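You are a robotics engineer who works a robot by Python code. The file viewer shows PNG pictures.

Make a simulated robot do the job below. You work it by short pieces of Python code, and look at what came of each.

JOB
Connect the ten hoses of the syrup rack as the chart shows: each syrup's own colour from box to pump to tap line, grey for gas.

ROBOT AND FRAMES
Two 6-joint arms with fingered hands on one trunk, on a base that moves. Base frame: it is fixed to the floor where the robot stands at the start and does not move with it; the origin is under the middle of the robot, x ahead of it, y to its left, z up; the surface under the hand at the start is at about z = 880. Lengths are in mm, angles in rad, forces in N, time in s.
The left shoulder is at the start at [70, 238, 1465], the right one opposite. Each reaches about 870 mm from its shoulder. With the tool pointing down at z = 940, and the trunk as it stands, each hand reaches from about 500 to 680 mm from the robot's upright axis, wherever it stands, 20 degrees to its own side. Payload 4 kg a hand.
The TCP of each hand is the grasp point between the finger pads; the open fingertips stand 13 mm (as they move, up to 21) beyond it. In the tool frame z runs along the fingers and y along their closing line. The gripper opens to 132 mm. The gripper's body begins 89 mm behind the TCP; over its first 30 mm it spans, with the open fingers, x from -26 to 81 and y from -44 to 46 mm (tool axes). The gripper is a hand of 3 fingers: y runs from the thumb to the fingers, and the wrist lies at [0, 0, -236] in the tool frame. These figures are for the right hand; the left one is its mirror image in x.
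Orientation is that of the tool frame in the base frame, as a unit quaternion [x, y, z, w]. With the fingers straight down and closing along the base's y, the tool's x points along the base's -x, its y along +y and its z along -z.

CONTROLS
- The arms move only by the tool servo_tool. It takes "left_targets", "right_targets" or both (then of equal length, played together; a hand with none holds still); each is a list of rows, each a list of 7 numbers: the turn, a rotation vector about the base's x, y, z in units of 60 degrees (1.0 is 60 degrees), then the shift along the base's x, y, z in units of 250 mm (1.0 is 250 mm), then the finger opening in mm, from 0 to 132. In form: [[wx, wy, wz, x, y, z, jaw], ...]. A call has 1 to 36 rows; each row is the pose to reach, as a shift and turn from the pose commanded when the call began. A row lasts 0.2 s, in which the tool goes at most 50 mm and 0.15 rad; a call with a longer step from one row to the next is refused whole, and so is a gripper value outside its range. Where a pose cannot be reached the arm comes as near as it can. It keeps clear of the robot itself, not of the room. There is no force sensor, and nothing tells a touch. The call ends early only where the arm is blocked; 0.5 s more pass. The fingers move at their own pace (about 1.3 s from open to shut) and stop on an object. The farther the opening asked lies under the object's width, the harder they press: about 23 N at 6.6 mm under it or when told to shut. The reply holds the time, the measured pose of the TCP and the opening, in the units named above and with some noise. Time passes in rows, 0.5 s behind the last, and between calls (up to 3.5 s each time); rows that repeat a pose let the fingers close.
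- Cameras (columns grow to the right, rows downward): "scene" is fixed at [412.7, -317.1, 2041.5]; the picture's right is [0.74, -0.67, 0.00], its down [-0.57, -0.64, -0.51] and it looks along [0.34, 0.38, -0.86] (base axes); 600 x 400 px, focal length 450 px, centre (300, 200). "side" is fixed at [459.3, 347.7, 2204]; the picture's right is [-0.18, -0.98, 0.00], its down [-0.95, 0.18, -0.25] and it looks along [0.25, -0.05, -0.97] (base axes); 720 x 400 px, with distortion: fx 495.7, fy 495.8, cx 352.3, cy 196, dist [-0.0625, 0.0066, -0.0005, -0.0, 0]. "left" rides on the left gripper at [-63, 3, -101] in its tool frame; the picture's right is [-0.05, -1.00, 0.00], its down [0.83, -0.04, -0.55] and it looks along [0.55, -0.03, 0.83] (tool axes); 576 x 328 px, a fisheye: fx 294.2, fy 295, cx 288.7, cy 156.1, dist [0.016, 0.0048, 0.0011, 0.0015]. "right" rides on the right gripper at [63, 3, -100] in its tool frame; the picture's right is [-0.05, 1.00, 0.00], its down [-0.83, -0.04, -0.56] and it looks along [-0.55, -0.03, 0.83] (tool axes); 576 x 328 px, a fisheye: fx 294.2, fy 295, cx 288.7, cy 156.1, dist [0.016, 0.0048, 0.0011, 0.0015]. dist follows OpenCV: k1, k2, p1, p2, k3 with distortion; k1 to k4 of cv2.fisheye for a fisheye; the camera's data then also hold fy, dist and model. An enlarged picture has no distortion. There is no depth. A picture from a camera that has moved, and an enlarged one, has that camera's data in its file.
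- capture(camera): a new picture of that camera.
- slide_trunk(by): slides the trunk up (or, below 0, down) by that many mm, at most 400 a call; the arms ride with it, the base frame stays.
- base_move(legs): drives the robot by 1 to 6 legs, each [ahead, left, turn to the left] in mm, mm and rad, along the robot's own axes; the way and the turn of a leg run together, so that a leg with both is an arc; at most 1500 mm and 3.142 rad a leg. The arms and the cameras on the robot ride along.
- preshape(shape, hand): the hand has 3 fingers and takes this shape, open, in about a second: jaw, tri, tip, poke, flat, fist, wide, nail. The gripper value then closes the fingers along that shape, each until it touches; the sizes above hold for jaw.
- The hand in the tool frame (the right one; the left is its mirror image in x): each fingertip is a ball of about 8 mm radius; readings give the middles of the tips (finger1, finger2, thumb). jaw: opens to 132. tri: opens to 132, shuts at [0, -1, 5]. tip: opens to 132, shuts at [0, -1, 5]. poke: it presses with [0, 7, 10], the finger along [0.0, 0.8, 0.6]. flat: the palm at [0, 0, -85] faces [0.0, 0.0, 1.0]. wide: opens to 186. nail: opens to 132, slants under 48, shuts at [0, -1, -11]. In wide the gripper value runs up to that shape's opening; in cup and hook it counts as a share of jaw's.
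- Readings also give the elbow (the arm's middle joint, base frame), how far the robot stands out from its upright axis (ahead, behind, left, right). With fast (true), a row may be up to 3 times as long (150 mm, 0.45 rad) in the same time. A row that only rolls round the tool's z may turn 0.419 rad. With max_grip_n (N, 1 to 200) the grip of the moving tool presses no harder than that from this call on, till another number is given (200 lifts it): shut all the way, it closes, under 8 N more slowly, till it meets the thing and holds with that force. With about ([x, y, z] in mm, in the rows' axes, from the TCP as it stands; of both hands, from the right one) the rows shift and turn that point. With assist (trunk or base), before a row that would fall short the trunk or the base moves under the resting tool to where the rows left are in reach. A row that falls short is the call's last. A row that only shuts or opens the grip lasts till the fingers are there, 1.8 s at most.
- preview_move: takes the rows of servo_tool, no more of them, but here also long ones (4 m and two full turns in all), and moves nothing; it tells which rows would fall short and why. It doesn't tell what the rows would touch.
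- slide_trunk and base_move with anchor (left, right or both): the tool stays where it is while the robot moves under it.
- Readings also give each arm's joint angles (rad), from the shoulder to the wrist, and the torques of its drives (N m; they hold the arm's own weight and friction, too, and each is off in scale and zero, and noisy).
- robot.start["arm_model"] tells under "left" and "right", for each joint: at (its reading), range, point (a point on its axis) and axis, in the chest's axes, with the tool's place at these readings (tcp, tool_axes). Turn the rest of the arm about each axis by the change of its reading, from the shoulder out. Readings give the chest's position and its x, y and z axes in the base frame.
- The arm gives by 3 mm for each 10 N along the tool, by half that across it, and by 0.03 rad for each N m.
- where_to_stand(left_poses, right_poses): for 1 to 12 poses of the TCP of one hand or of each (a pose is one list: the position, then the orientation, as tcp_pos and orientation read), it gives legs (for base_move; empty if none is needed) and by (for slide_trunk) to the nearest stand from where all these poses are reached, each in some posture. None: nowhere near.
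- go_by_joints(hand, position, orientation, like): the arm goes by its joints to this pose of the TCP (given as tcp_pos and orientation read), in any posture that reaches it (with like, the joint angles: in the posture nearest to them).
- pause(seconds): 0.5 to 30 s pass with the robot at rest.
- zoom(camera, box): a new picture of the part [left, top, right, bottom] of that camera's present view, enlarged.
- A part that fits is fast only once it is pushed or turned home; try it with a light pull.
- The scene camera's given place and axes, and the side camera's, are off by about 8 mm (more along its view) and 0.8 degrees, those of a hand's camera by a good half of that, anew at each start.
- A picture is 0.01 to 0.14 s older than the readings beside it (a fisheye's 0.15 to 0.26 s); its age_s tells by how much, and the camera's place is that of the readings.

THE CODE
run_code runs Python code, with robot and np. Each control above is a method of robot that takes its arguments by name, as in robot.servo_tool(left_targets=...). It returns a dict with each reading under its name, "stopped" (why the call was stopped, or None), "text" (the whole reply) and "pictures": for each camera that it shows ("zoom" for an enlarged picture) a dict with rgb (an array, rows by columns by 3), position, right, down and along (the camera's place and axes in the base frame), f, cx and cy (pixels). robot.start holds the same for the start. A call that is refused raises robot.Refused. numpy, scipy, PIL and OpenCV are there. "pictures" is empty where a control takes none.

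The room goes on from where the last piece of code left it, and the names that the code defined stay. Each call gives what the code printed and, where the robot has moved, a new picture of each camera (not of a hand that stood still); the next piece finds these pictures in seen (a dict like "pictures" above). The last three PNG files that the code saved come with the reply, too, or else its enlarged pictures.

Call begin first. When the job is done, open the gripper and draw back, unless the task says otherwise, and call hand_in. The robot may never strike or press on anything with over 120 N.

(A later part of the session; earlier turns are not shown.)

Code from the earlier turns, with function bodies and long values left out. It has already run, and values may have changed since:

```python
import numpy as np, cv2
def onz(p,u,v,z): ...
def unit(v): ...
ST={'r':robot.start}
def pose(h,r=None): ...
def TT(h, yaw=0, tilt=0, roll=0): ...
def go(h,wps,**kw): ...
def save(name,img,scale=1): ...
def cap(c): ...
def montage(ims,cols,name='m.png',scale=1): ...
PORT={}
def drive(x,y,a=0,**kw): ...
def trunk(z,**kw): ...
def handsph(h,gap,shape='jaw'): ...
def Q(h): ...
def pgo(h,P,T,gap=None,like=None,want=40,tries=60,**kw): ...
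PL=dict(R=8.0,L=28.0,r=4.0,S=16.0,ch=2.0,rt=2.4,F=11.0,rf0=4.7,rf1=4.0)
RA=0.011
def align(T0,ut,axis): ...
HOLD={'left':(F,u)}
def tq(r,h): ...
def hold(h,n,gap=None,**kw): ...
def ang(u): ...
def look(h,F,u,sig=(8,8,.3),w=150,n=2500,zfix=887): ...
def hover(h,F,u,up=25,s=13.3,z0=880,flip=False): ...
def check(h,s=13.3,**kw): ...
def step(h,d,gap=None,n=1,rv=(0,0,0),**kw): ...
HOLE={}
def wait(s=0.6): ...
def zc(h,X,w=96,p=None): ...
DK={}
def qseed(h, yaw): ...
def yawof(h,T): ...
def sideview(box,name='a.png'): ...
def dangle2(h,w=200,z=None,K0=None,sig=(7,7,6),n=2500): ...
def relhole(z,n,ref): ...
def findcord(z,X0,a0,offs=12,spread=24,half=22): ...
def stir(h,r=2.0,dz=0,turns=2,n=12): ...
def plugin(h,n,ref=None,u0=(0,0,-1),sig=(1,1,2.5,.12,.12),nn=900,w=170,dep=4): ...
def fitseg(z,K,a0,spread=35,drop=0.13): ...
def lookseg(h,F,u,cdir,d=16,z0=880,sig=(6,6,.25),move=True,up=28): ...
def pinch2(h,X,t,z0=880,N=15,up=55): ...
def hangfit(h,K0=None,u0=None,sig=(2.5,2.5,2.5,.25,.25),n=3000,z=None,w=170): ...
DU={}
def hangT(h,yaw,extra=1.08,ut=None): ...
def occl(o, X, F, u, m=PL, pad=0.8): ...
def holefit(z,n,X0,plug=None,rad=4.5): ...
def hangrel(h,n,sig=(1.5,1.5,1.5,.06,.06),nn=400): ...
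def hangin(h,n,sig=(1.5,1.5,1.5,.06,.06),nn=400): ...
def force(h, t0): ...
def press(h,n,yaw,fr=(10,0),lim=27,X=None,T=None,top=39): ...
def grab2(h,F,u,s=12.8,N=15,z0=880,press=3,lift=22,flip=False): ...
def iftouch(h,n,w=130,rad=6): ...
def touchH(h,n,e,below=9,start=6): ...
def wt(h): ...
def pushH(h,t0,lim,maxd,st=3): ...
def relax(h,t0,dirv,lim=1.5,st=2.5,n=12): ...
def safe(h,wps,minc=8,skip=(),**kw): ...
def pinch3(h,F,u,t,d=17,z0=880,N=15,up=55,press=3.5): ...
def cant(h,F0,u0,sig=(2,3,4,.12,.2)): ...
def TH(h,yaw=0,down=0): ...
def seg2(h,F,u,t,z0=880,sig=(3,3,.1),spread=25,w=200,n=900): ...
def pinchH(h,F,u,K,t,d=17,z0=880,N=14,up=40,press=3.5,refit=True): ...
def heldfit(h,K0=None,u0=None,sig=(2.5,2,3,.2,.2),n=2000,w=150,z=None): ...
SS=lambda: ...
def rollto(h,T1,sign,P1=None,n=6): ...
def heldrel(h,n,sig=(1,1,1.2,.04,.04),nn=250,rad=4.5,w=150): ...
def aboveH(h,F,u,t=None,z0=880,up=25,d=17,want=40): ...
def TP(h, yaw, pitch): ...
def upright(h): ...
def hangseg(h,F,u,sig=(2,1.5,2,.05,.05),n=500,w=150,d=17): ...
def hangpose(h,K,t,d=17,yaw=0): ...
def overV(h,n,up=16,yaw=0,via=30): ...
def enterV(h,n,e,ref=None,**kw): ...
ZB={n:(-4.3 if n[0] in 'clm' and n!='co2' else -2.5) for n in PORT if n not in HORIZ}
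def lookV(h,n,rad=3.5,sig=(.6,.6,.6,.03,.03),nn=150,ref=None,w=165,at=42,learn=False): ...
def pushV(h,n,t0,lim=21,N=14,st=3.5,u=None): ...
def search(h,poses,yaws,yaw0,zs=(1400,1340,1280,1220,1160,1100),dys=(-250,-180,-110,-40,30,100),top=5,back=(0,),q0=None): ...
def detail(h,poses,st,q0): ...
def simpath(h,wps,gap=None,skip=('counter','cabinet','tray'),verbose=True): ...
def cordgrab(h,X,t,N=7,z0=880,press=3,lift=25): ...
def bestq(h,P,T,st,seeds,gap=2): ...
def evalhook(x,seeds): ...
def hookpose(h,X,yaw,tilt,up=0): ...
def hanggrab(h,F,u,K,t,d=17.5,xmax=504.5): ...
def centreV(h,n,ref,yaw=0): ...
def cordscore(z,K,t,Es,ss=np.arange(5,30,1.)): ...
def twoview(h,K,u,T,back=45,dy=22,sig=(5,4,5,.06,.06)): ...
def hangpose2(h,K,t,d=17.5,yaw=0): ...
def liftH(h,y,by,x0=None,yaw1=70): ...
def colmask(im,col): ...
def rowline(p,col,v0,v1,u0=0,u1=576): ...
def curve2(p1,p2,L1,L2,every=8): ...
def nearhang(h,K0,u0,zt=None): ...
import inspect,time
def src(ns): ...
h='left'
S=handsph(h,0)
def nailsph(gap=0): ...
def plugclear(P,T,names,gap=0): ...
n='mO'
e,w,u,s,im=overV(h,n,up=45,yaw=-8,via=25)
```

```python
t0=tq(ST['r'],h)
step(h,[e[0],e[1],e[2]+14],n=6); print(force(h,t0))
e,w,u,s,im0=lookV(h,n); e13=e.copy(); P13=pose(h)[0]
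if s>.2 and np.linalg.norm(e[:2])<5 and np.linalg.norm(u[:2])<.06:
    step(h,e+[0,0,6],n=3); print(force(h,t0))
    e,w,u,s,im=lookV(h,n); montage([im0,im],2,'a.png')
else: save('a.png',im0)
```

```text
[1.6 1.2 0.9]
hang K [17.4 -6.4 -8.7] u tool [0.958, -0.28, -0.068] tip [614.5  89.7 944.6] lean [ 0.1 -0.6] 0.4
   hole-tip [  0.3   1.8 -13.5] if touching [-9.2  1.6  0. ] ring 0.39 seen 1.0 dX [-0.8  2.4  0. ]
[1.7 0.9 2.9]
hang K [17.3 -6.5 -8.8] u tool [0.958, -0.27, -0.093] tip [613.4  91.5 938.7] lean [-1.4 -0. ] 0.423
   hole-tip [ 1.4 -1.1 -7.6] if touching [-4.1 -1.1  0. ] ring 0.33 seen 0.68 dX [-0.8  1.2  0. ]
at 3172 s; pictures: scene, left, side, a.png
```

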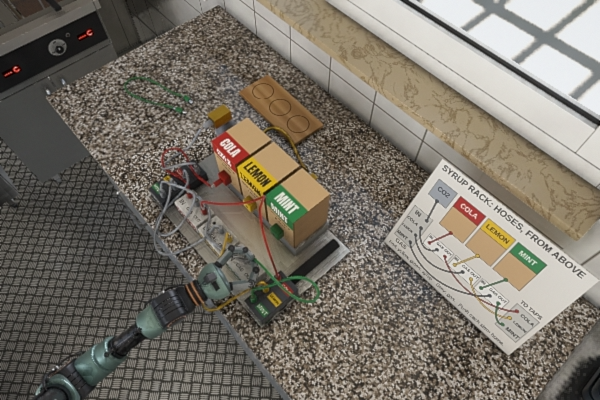

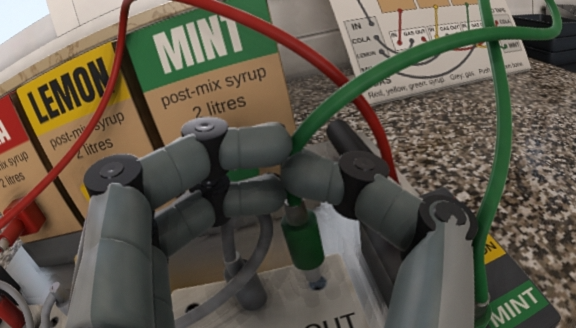

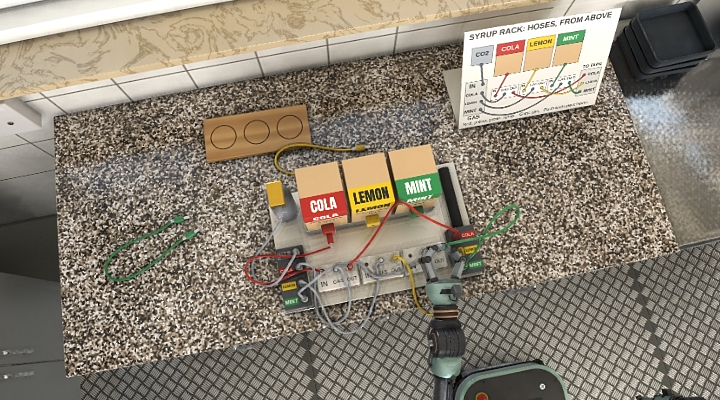

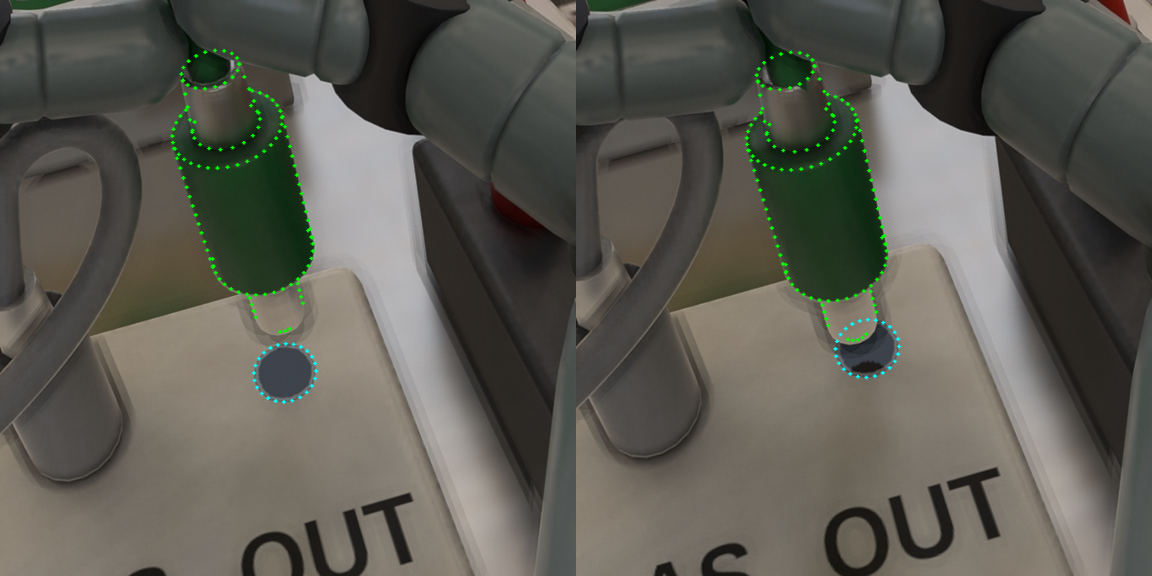

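```python
step(h,[0.7,-1.0,-4],n=3); print(force(h,t0))
e,w,u,s,im=lookV(h,n); save('a.png',im)
```

```text
[1.4 2.1 4.3]
hang K [17.2 -6.7 -8.7] u tool [0.957, -0.277, -0.088] tip [612.9  88.8 937.3] lean [-1.1 -0.5] 0.451
   hole-tip [ 2.9  1.3 -6.1] if touching [-1.7  1.3  0. ] ring 0.35 seen 0.57 dX [0.3 1.  0. ]
at 3173 s; pictures: scene, side, a.png
```

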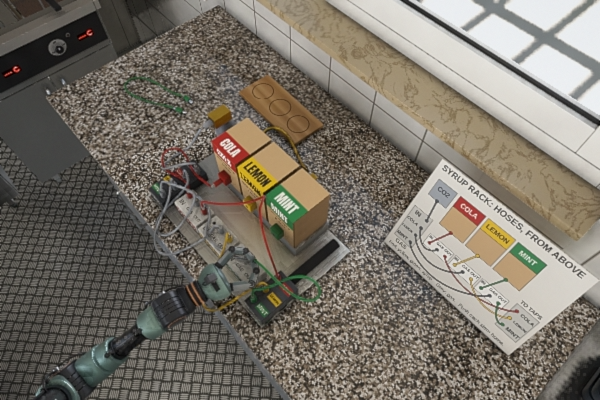

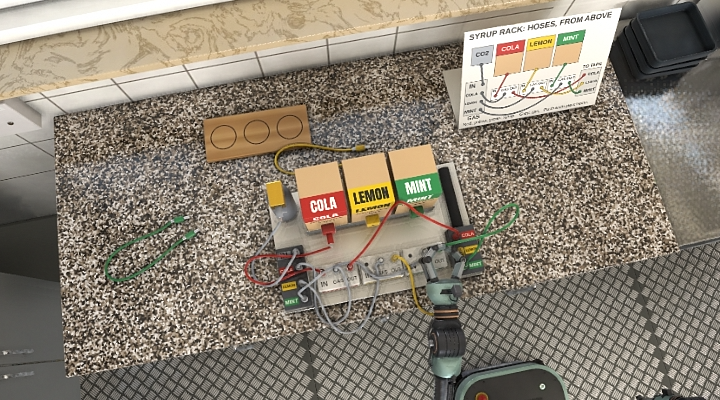

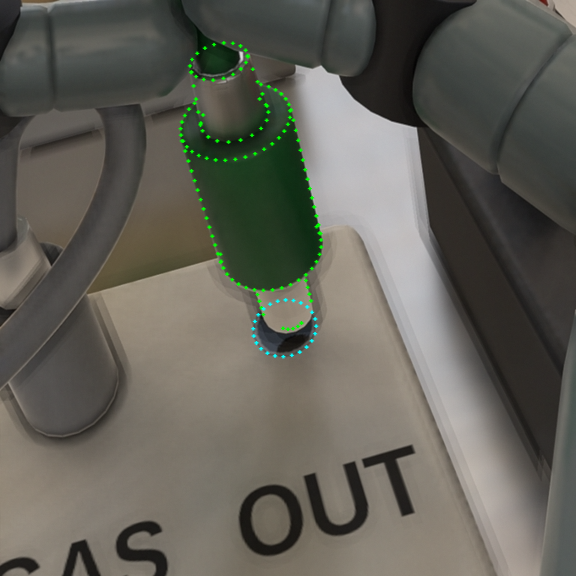

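```python
step(h,[0.8,1.0,-3],n=3); print(force(h,t0),pose(h)[0])
e,w,u,s,im0=lookV(h,n)
step(h,[0,0,-2.5],n=3); print(force(h,t0),pose(h)[0])
e,w,u,s,im=lookV(h,n); montage([im0,im],2,'a.png')
```

```text
[1.9 0.3 5.6] [ 623.8   90.3 1006.6]
hang K [17.2 -6.8 -8.8] u tool [0.954, -0.286, -0.09] tip [613.2  90.  933.9] lean [-1.2 -0.9] 0.442
   hole-tip [ 1.1  1.6 -2.7] if touching [-1.   1.6  0. ] ring 0.32 seen 0.57 dX [-1.3  2.5  0. ]
[ 3.8 -2.3  6.1] [ 623.8   90.7 1006.1]
hang K [17.1 -6.9 -8.9] u tool [0.953, -0.289, -0.09] tip [613.9  88.7 934.1] lean [-1.2 -1.1] 0.467
   hole-tip [ 1.8  1.2 -2.9] if touching [-0.5  1.2  0. ] ring 0.34 seen 0.55 dX [0.1 0.8 0. ]
at 3176 s; pictures: scene, side, a.png
```

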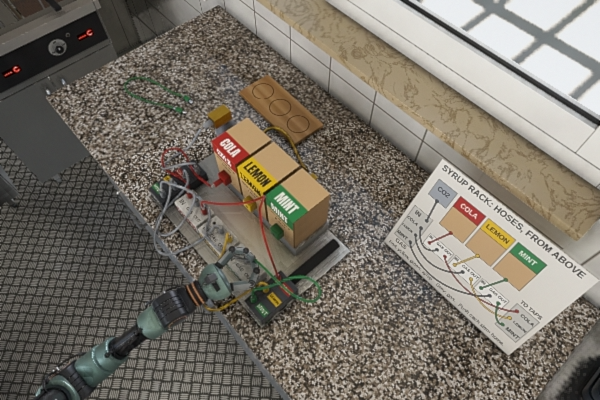

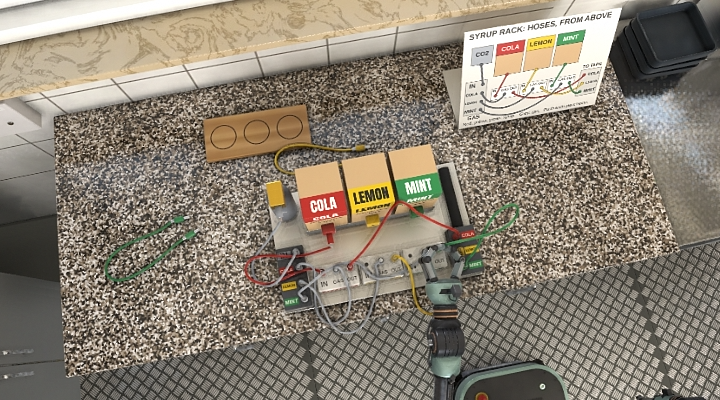

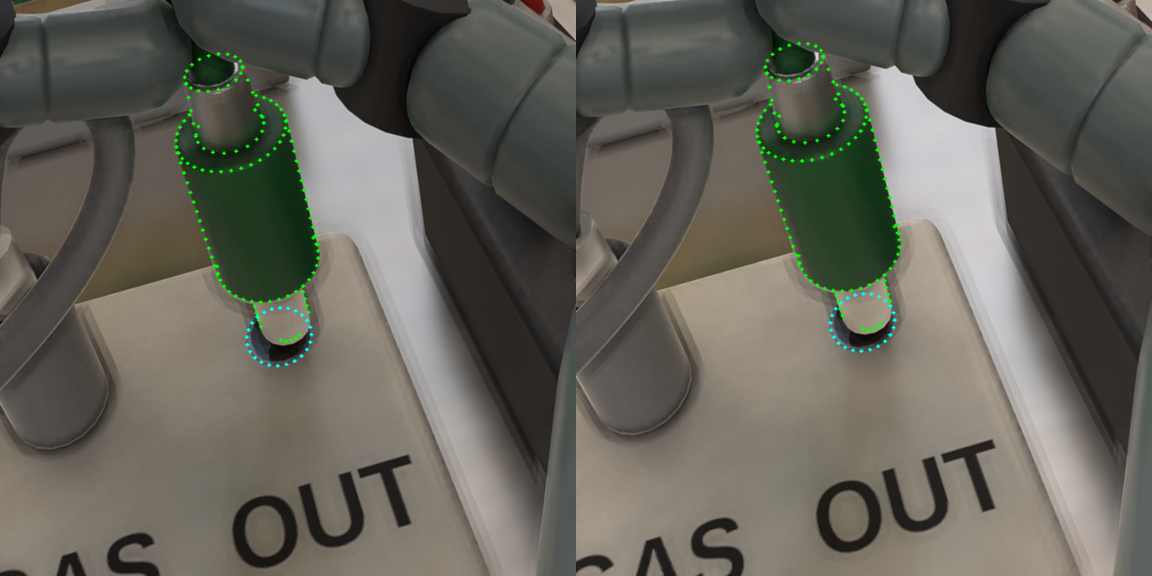

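```python
step(h,[0,0,25],n=5); wait(.5); t0=tq(ST['r'],h)
T=align(TH(h,-4),DU[h],np.array([0,0,-1.])); Pm=PORT[n]+[0,1,ZB[n]]-T@(DK[h]+52*DU[h]); print(Pm)
go(h,[(Pm+[-28,0,22],T)],step=8); go(h,[(Pm+[-28,0,5],T)],step=6); a=cap('left')['rgb']; print(force(h,t0))
go(h,[(Pm+[-14,0,5],T)],step=5); b=cap('left')['rgb']; print(force(h,t0))
go(h,[(Pm+[0,0,5],T)],step=5); c=cap('left')['rgb']; print(force(h,t0),pose(h)[0])
e,w,u,s,im=lookV(h,n); montage([a,b,c],2,'a.png'); save('b.png',im)
```

```text
[ 622.8   91.1 1002.3]
[2.7 0.7 1.3]
[1.5 0.6 0.4]
[-4.   0.8  0.1] [ 621.1   90.8 1006.2]
hang K [16.7 -7.  -8.8] u tool [0.946, -0.312, -0.084] tip [612.4  88.3 934.1] lean [ 0.3 -1.5] 0.407
   hole-tip [ 3.6  0.4 -2.9] if touching [1.2 0.2 0. ] ring 0.4 seen 0.37 dX [ 0.5 -0.5  0. ]
at 3184 s; pictures: scene, left, side, a.png, b.png
```

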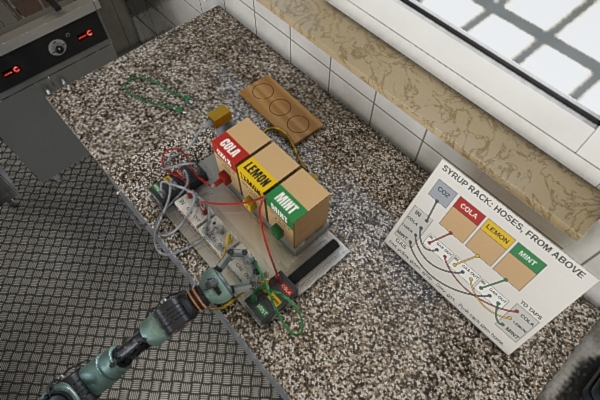

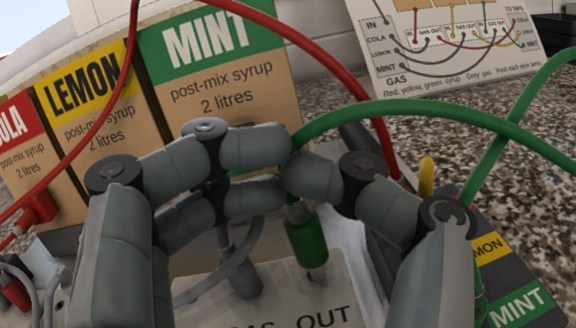

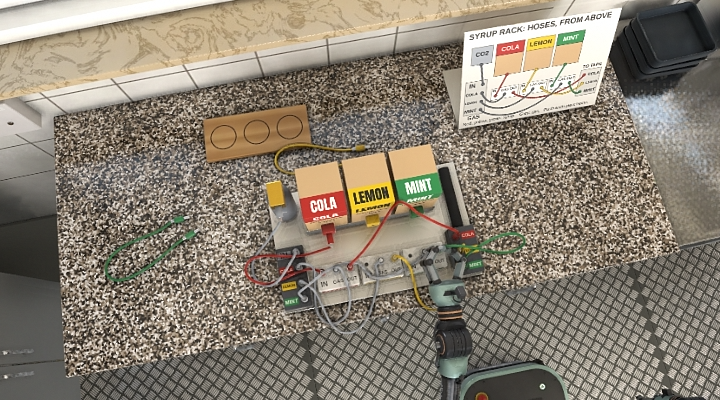

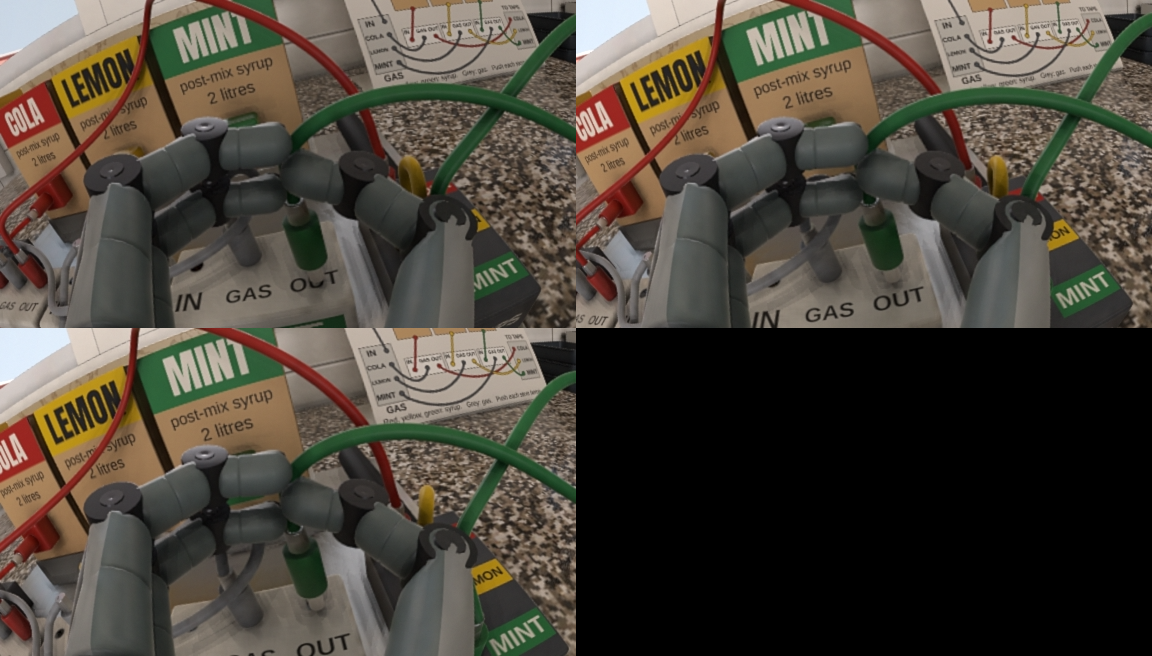

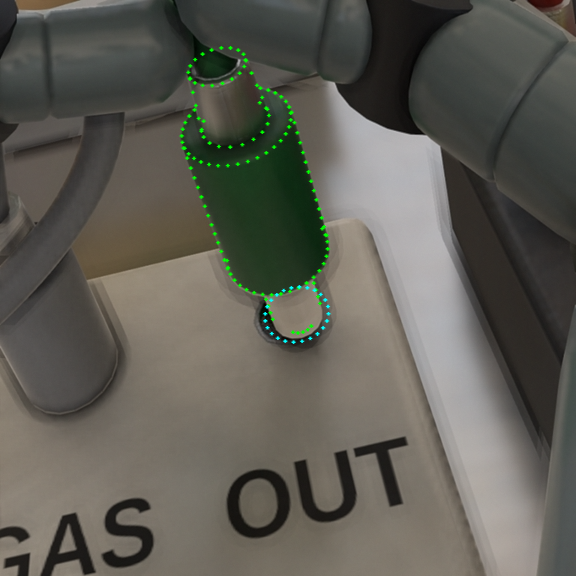

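```python
step(h,[1.2,2.0,0],n=3); wait(.5)
def rawV(w=110):
    P,T=pose(h); z=zc(h,P+T@(DK[h]+46*DU[h]),w); return z['rgb']
a=rawV(); e,w,u,s,im=lookV(h,n); print(force(h,t0),pose(h)[0]); montage([a,im],2,'a.png')
```

```text
hang K [16.6 -7.  -8.9] u tool [0.94, -0.324, -0.105] tip [614.5  90.  935.5] lean [-0.9 -2.2] 0.413
   hole-tip [ 2.1  1.1 -4.3] if touching [-1.3  0.9  0. ] ring 0.36 seen 0.58 dX [1.1 1.9 0. ]
[-4.1  2.   0.1] [ 622.7   93.2 1006.1]
at 3186 s; pictures: scene, side, a.png
```

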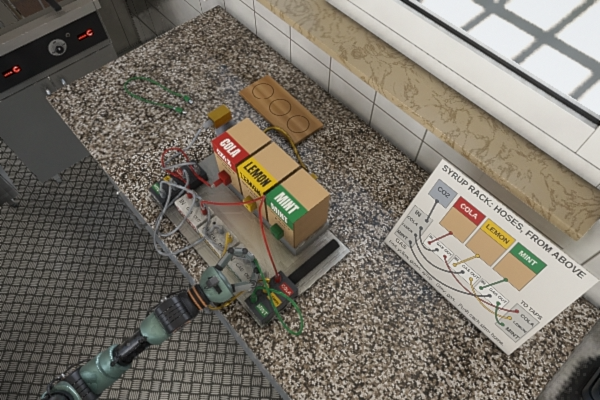

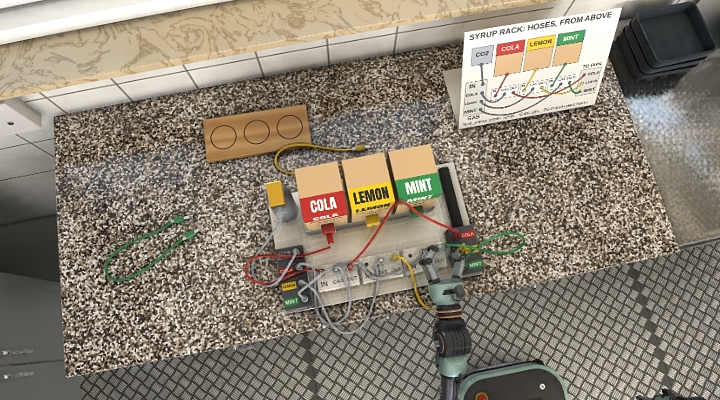

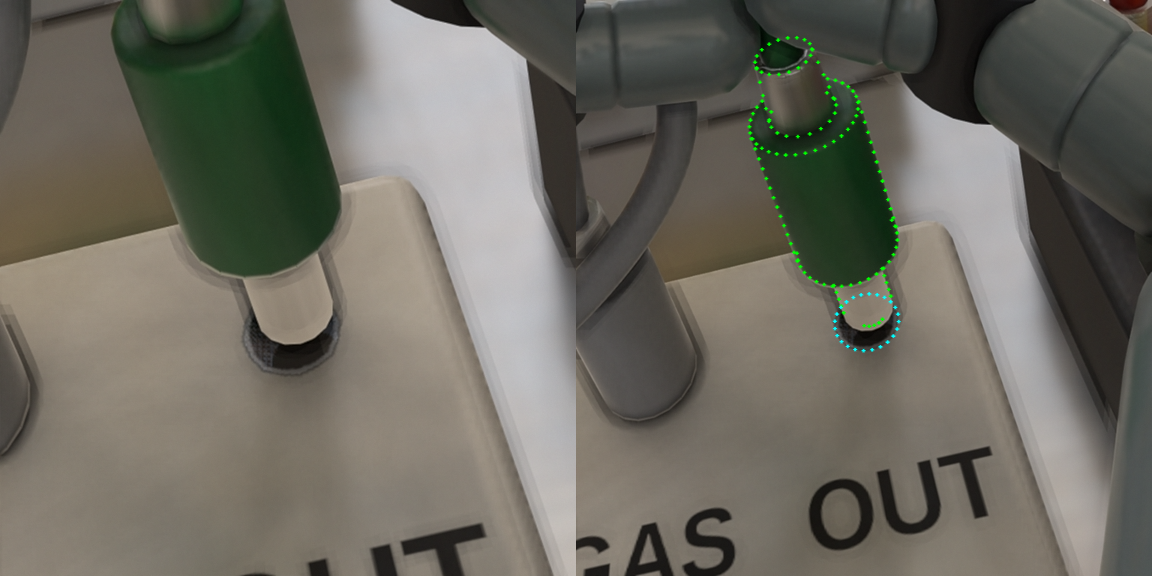

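```python
step(h,[1.0,1.0,-3.5],n=3); wait(.5); a=rawV(); print(force(h,t0),pose(h)[0])
step(h,[0,0,-3.],n=3); wait(.5); b=rawV(); print(force(h,t0),pose(h)[0])
tip,u,s,im,z=heldfit(h,sig=(1.5,1,1,.04,.04),n=200)
montage([a,b,im],3,'a.png')
```

```text
[-3.   1.4  1.7] [ 623.5   94.3 1003.4]
[-1.4  1.6  2.3] [623.5  93.1 999.8]
hang K [16.3 -6.7 -8.6] u tool [0.939, -0.326, -0.111] tip [615.3  89.9 929.6] lean [-1.3 -2.2] 0.442
at 3190 s; pictures: scene, left, side, a.png
```

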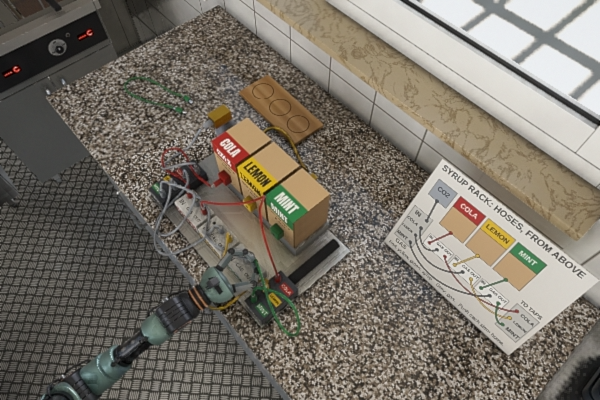

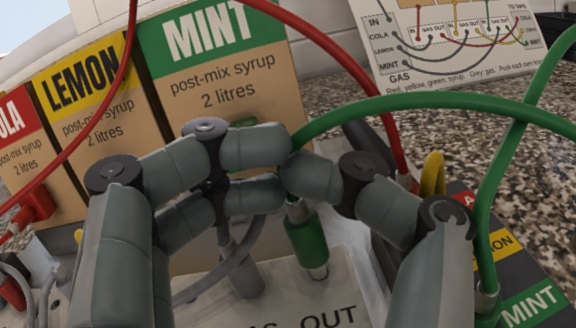

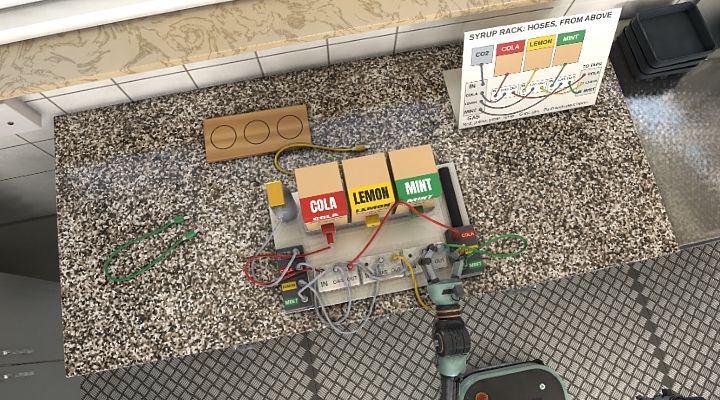

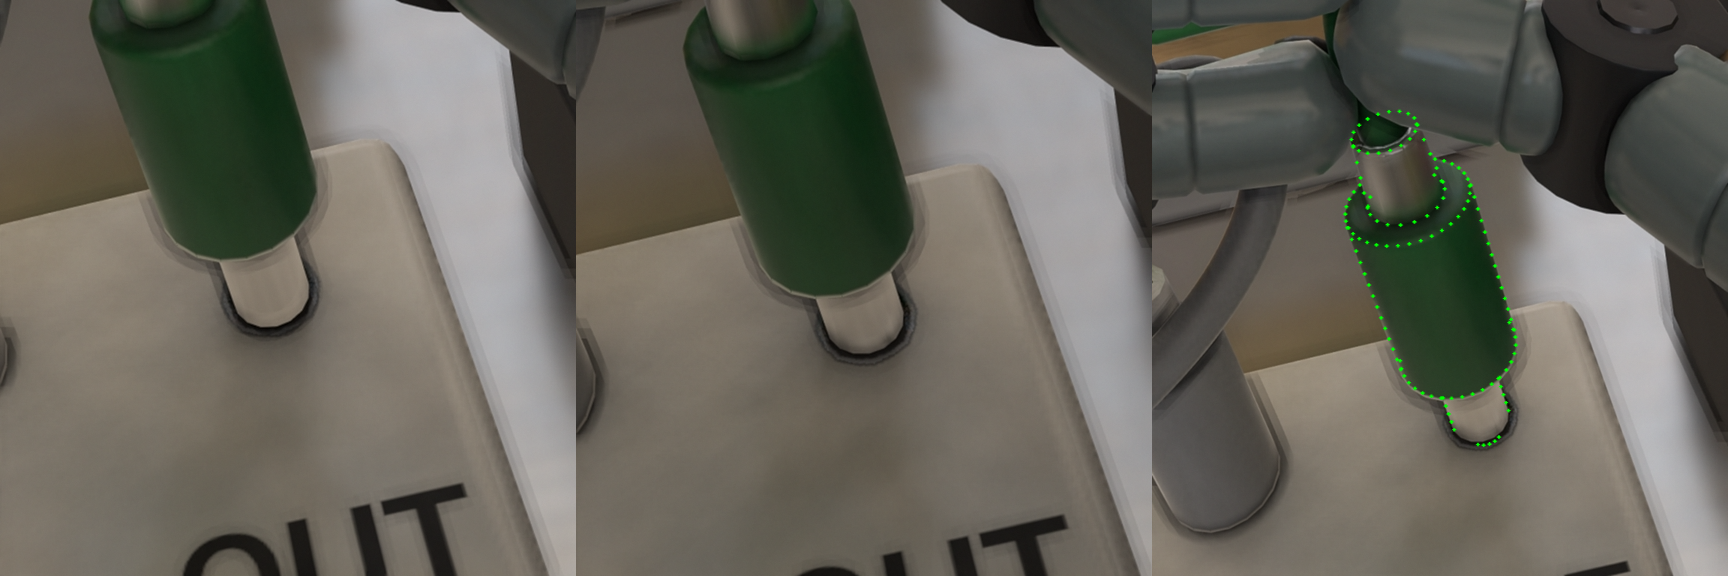

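```python
ims,d,res=pushV(h,n,t0,u=u,lim=20); montage(ims[-6:],3,'a.png')
```

```text
depth 3.5 force [-2.6  2.4  5.2] lean [ 0.1 -1.5] K [16.1 -6.5 -8.2] 0.435
   depth 7.0 force [-3.   2.2  5.2] lean [ 0.1 -0.2] K [16.  -6.5 -8.2] 0.396
   depth 8.7 force [-1.5  3.4  7.4] lean [ 0.  -0.1] K [15.9 -6.5 -8. ] 0.404
   depth 9.9 force [-2.5  2.8  9.8] lean [0.6 0.9] K [15.6 -6.3 -7.3] 0.362
   depth 10.7 force [-2.9  3.  12.5] lean [0.3 0.7] K [15.3 -6.3 -7.1] 0.356
   depth 10.9 force [-3.7  2.4 15.5] lean [0.8 1.1] K [14.8 -6.1 -6.8] 0.357
   depth 14.9 force [-2.4  2.7 15.4] lean [-0.2  1. ] K [14.7 -6.4 -7.4] 0.308
   depth 15.9 force [-4.6  2.3 19.5] lean [-0.2  0.7] K [14.4 -6.2 -6.8] 0.303
full force
at 3202 s; pictures: scene, left, side, a.png
```

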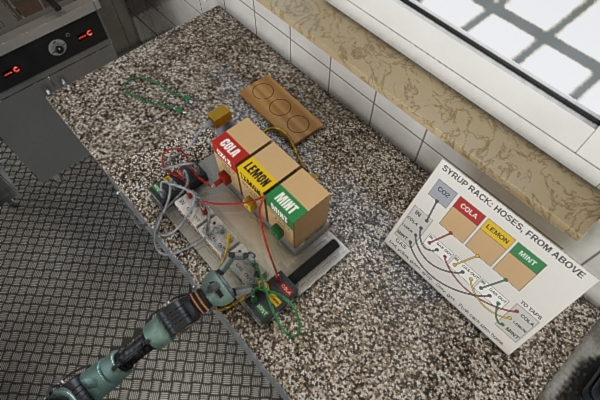

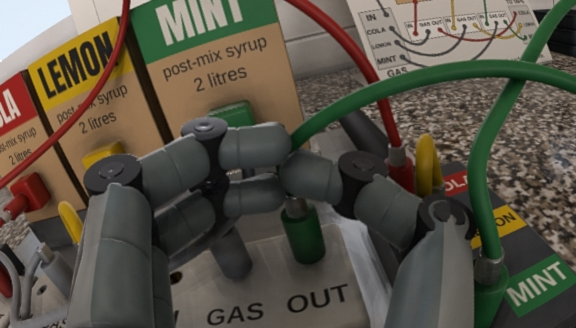

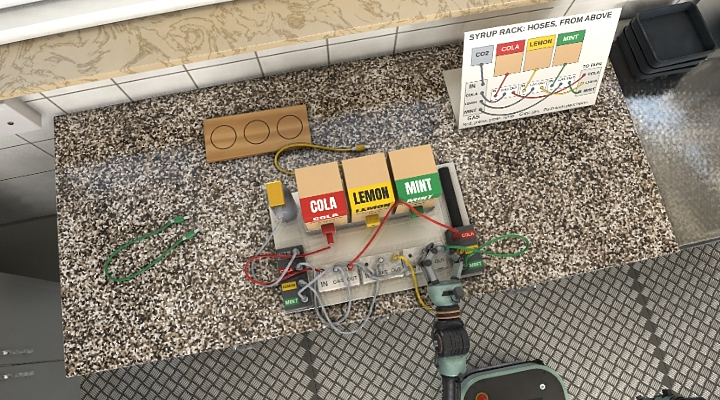

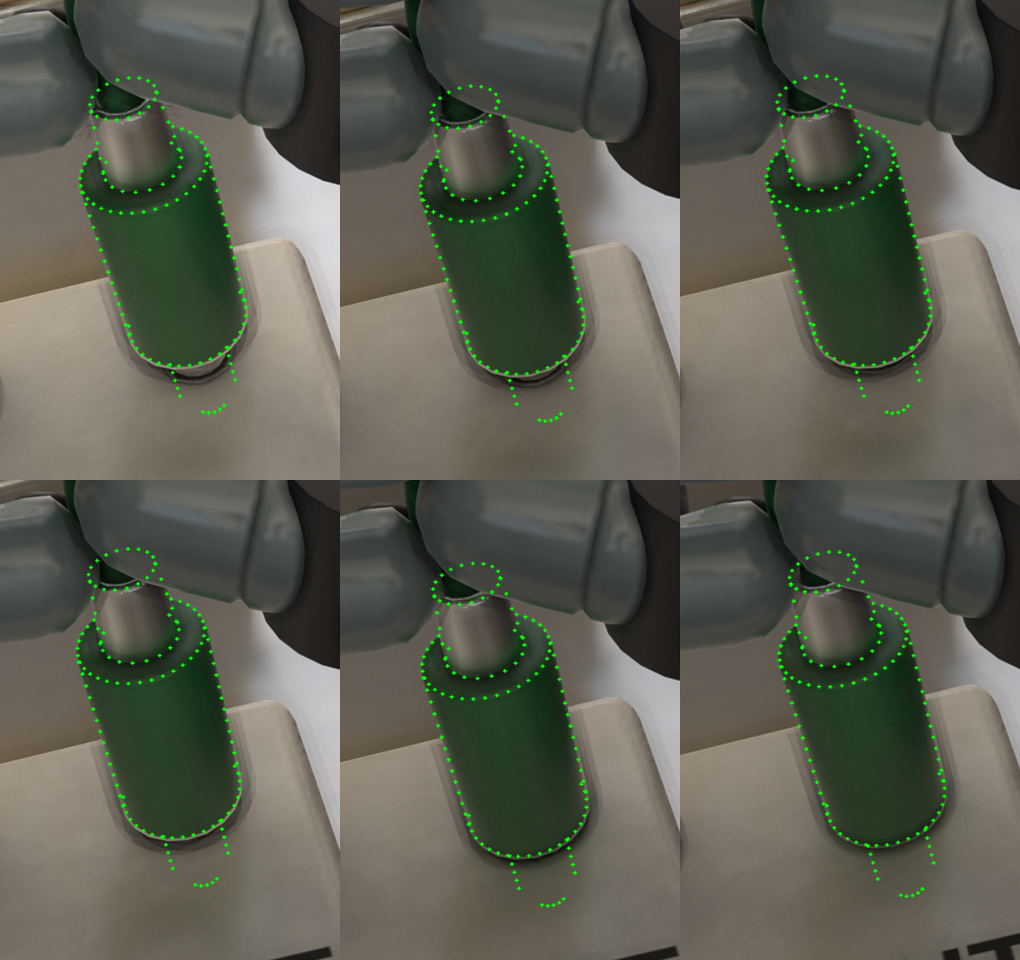

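```python
ims,d,res=pushV(h,n,t0,N=1,st=2.5,lim=20)
relax(h,t0,[0,0,1],lim=4); hold(h,4,gap=16); wait(.5); a=cap('left')['rgb']
P,T=pose(h); step(h,-T[:,2]*12+[0,0,6],n=4); b=cap('left')['rgb']; step(h,-T[:,2]*25+[0,0,25],n=5); c=cap('left')['rgb']
step(h,[-20,0,30],n=4); d_=cap('left')['rgb']
montage([a,b,c,d_],2,'a.png'); save('b.png',ims[0]); print(pose(h)[0])
```

```text
depth 15.5 force [-4.2  4.6 21.7] lean [-0.   0.9] K [14.1 -5.7 -6.7] 0.307
full force
relaxed [-4.6 -3.   2.2]
[ 567.    94.4 1042.3]
at 3212 s; pictures: scene, left, side, a.png, b.png
```

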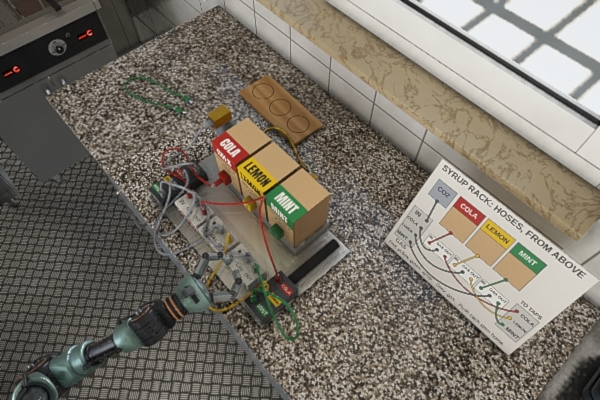

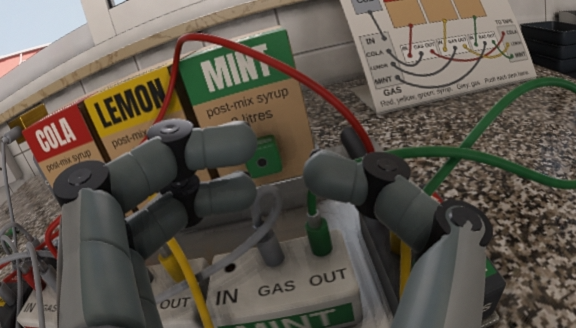

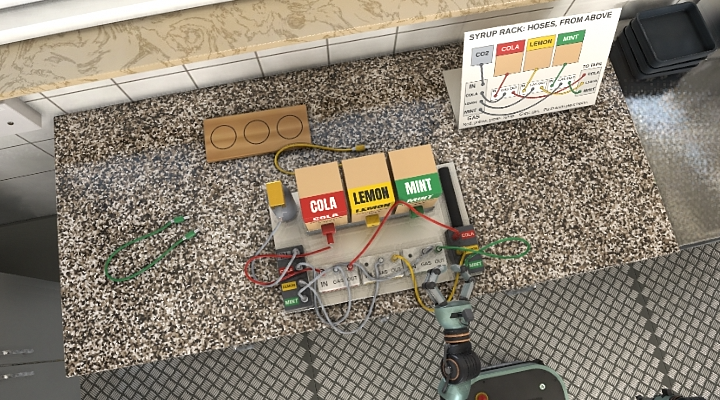

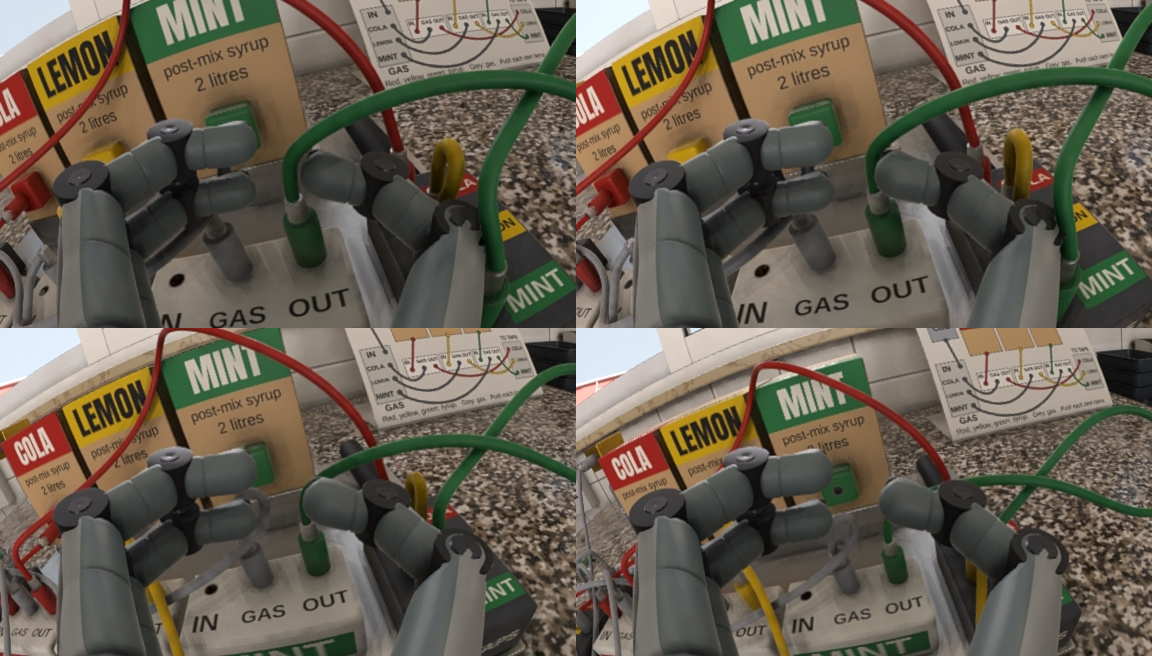

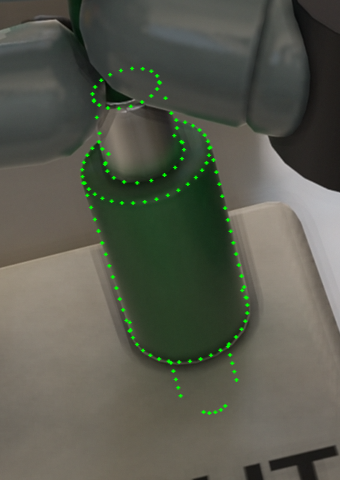

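```python
P,T=pose(h); go(h,[([P[0]-10,P[1],1100],TH(h))],step=15,gap=26)
drive(-170,-100,0); trunk(1470)
z1=sideview([230,170,550,350],'a.png'); z2=sideview([90,195,220,295],'b.png'); print(pose(h)[0])
```

```text
base [-161.9, -102.0, -0.021] None
[ 422.6  189.7 1409.7]
at 3220 s; pictures: scene, right, left, side, a.png, b.png
```

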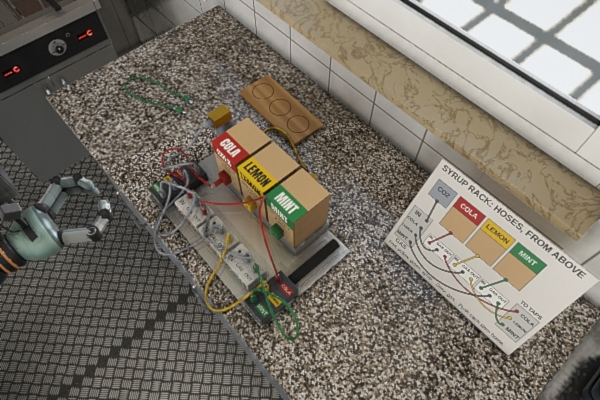

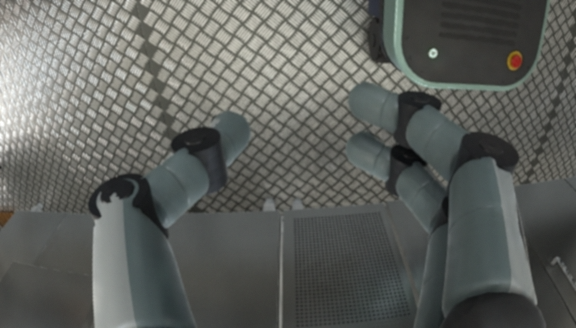

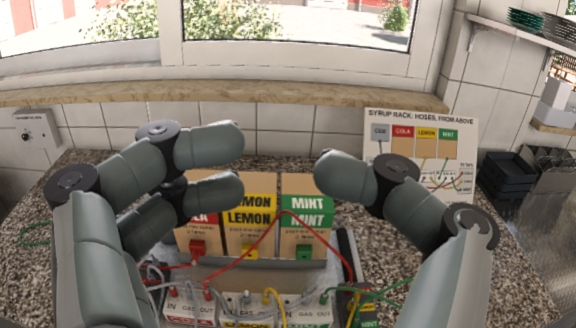

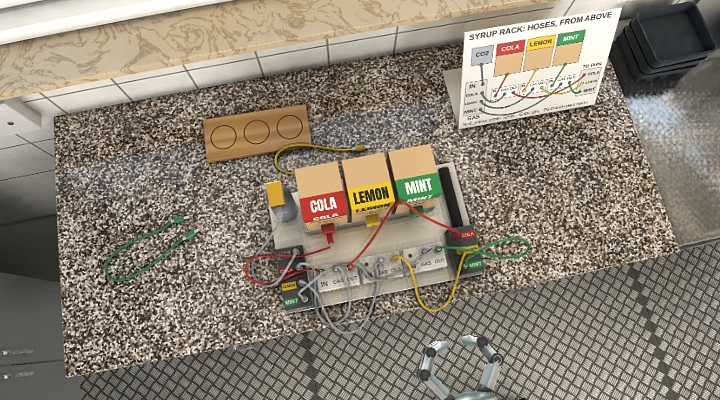

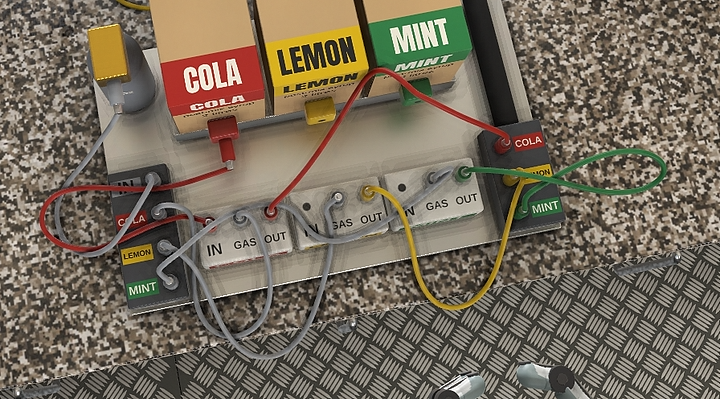

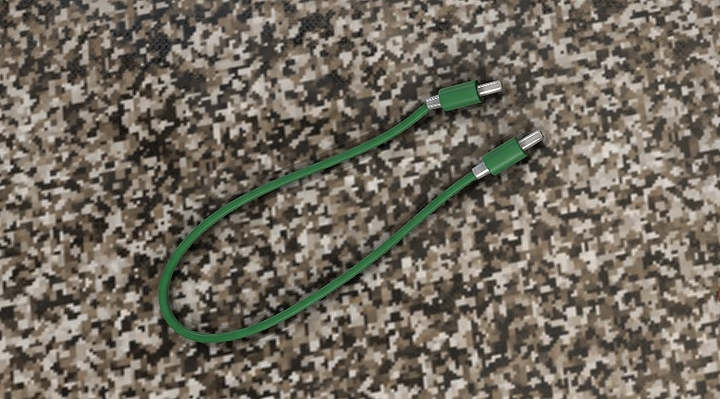

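```python
pts=[(542,135),(522,147),(474,174),(501,86),(478,91),(427,102),(163,300)]
W=[onz(z2,u,v,887) for u,v in pts]
for w in W: print(w)
F0=W[1]; u0=unit(W[0]-W[2]); print(ang(u0))
P,T=hover(h,F0,u0,25,12.8); print(P,T)
for st in ([215,P[1]-290,0,1400],[215,P[1]-250,0,1400],[215,P[1]-200,0,1400],[190,P[1]-150,-10,1400],[215,P[1]-330,0,1400]):
    print(st,bestq(h,P-[0,0,25],T,st,[qseed(h,ang(u0))],26))
print(HOLD, HOLE, RA, PL)
T0=TT(h,0,0); print(T0)
for st in ([100,125-290,0,1450],[150,125-290,0,1450],[100,125-250,0,1490],[60,125-290,0,1490]):
    print(st,bestq(h,[675,125,960],T0,st,[qseed(h,0)],10))
```

```text
[797.8 703.3 887. ]
[791.9 717.8 887. ]
[779.2 752.3 887. ]
[837.8 727.6 887. ]
[837.2 743.7 887. ]
[836.  779.3 887. ]
[732.  967.2 887. ]
-69.18624114741397
[787.4 729.8 902. ] [[ 0.4 -0.9  0. ]
 [-0.9 -0.4  0. ]
 [ 0.   0.  -1. ]]
[215, np.float64(439.7678326695151), 0, 1400] (np.float64(0.1684034327280548), np.float64(0.1684034327280548), (150.2, 'board', [-0.0, -50.0, -38.0]), array([ 0.5,  0.1,  0. ,  1. ,  0.1, -1.6, -2.8]))
[215, np.float64(479.7678326695151), 0, 1400] (np.float64(0.14642583202046688), np.float64(0.14642583202046688), (150.2, 'board', [-0.0, -50.0, -38.0]), array([ 0.5,  0. ,  0. ,  1. ,  0. , -1.6, -2.8]))
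[215, np.float64(529.7678326695151), 0, 1400] (np.float64(0.04829115735494546), np.float64(0.04829115735494546), (150.2, 'board', [-0.0, -50.0, -38.0]), array([ 0.5, -0.1,  0. ,  1. , -0.1, -1.6, -2.7]))
[190, np.float64(579.7678326695151), -10, 1400] (np.float64(0.15032340220361987), np.float64(0.15032340220361987), (150.2, 'board', [-0.0, -50.0, -38.0]), array([ 0.5,  0. ,  0. ,  1.1,  0. , -1.6, -2.6]))
[215, np.float64(399.7678326695151), 0, 1400] (np.float64(0.1227667568916484), np.float64(0.1227667568916484), (150.2, 'board', [-0.0, -50.0, -38.0]), array([ 0.6,  0.2,  0. ,  1. ,  0.2, -1.5, -2.9]))
{'left': (array([ 12.3,  -1.5, -12.4]), array([ 1.,  0., -0.]))} {'boxC': array([702.4, 355.2, 972.2]), 'gI': array([677.5, 448.7, 931.3]), 'co2': array([ 767.8,  461.9, 1080.3]), 'mG': array([612.7, 126.1, 935. ]), 'cG': array([612.4, 357. , 931.7])} 0.011 {'R': 7.9, 'L': 25.6, 'r': 3.95, 'S': 16.0, 'ch': 1.972, 'rt': 2.3664, 'F': 10.4, 'rf0': 4.8, 'rf1': 3.95}
[[ 1. -0.  0.]
 [-0. -1.  0.]
 [ 0.  0. -1.]]
[100, -165, 0, 1450] (0.081, np.float64(0.23002049747391634), (8.1, 'boxes', [45.0, 0.0, -150.0]), array([ 0.6,  0.1,  0. ,  1.1,  0.1, -1.7, -1.6]))
[150, -165, 0, 1450] (0.081, np.float64(0.247053766595845), (8.1, 'boxes', [45.0, 0.0, -150.0]), array([ 0.4,  0.1,  0. ,  1.4,  0.1, -1.8, -1.6]))
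[100, -125, 0, 1490] (0.081, np.float64(0.14596140475205815), (8.1, 'boxes', [45.0, 0.0, -150.0]), array([ 0.6,  0. ,  0. ,  1. ,  0. , -1.5, -1.6]))
[60, -165, 0, 1490] (0.081, np.float64(0.19374450421860445), (8.1, 'boxes', [45.0, 0.0, -150.0]), array([ 0.8,  0.1,  0. ,  0.6,  0.1, -1.4, -1.6]))
at 3220 s; pictures: none, as the robot has not moved
```

```python
drive(-160,440,0)
pgo(h,np.array([400,730,985.]),T,gap=26,like=qseed(h,ang(u0))); print(pose(h)[0],Q(h))
drive(100,440,0); drive(213,440,0); trunk(1400)
go(h,[(P,T)],step=15)
F,u,sc,im=look(h,F0,u0); save('a.png',im)
```

```text
base [-167.2, 456.6, 0.011] None
[400.6 729.2 985.1] [ 0.5  0.1  0.   1.2  0.  -1.7 -2.8]
base [96.5, 440.3, 0.016] None
base [218.0, 442.7, 0.023] None
look [791.2 716.8 888. ] -68.1 0.363
at 3240 s; pictures: scene, right, left, side, a.png
```

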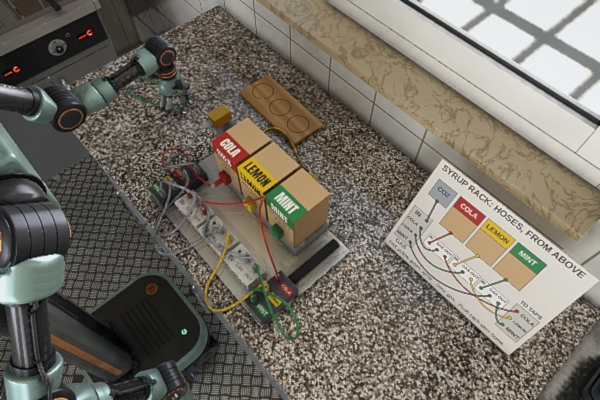

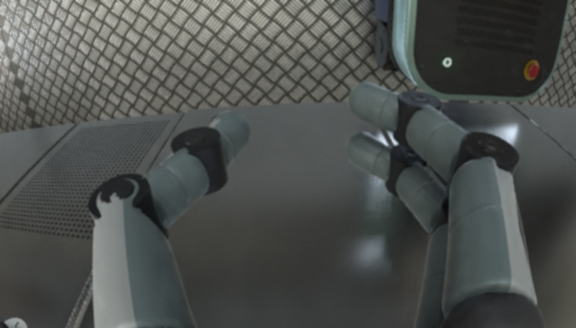

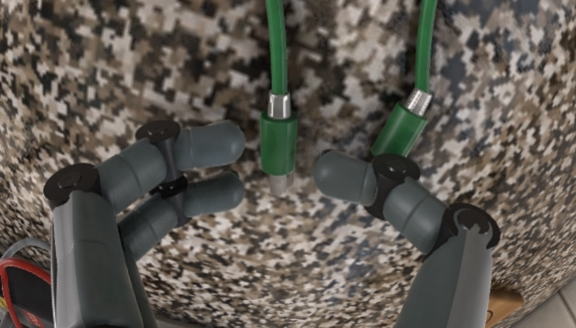

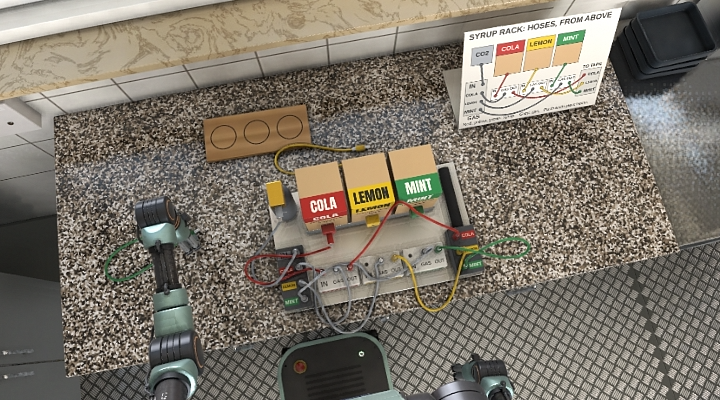

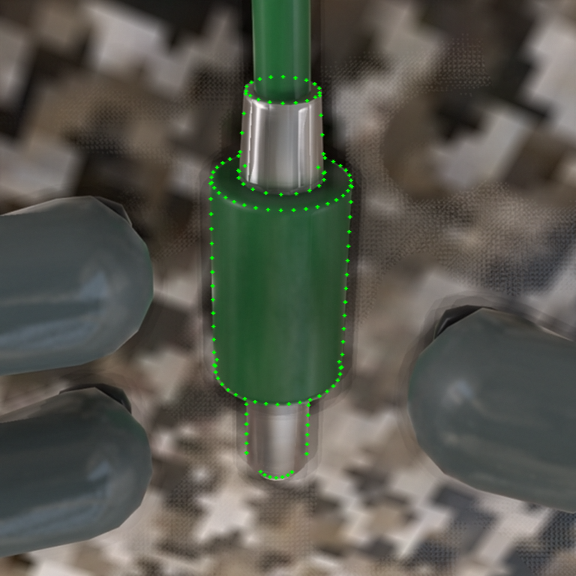

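```python
grab2(h,F,u)
res=check(h,s=12.8); print(type(res),HOLD[h]); 
im=res if isinstance(res,np.ndarray) else [x for x in res if isinstance(x,np.ndarray) and x.ndim==3][0]
save('a.png',im)
```

```text
refit [ 1.  -0.5 -0. ] 0.35 fix [-0.   2.7 -7.2]
gap 12.9 12.3 [[-12.4, 13.4, -11.8], [12.0, 12.1, -12.9], [0.3, -15.1, -12.6]]
inhand [ 14.1  -1.5 -13.4] [0.997, -0.005, -0.082] 0.323
<class 'numpy.ndarray'> (array([ 14.1,  -1.5, -13.4]), array([ 1. , -0. , -0.1]))
at 3246 s; pictures: scene, left, side, a.png
```

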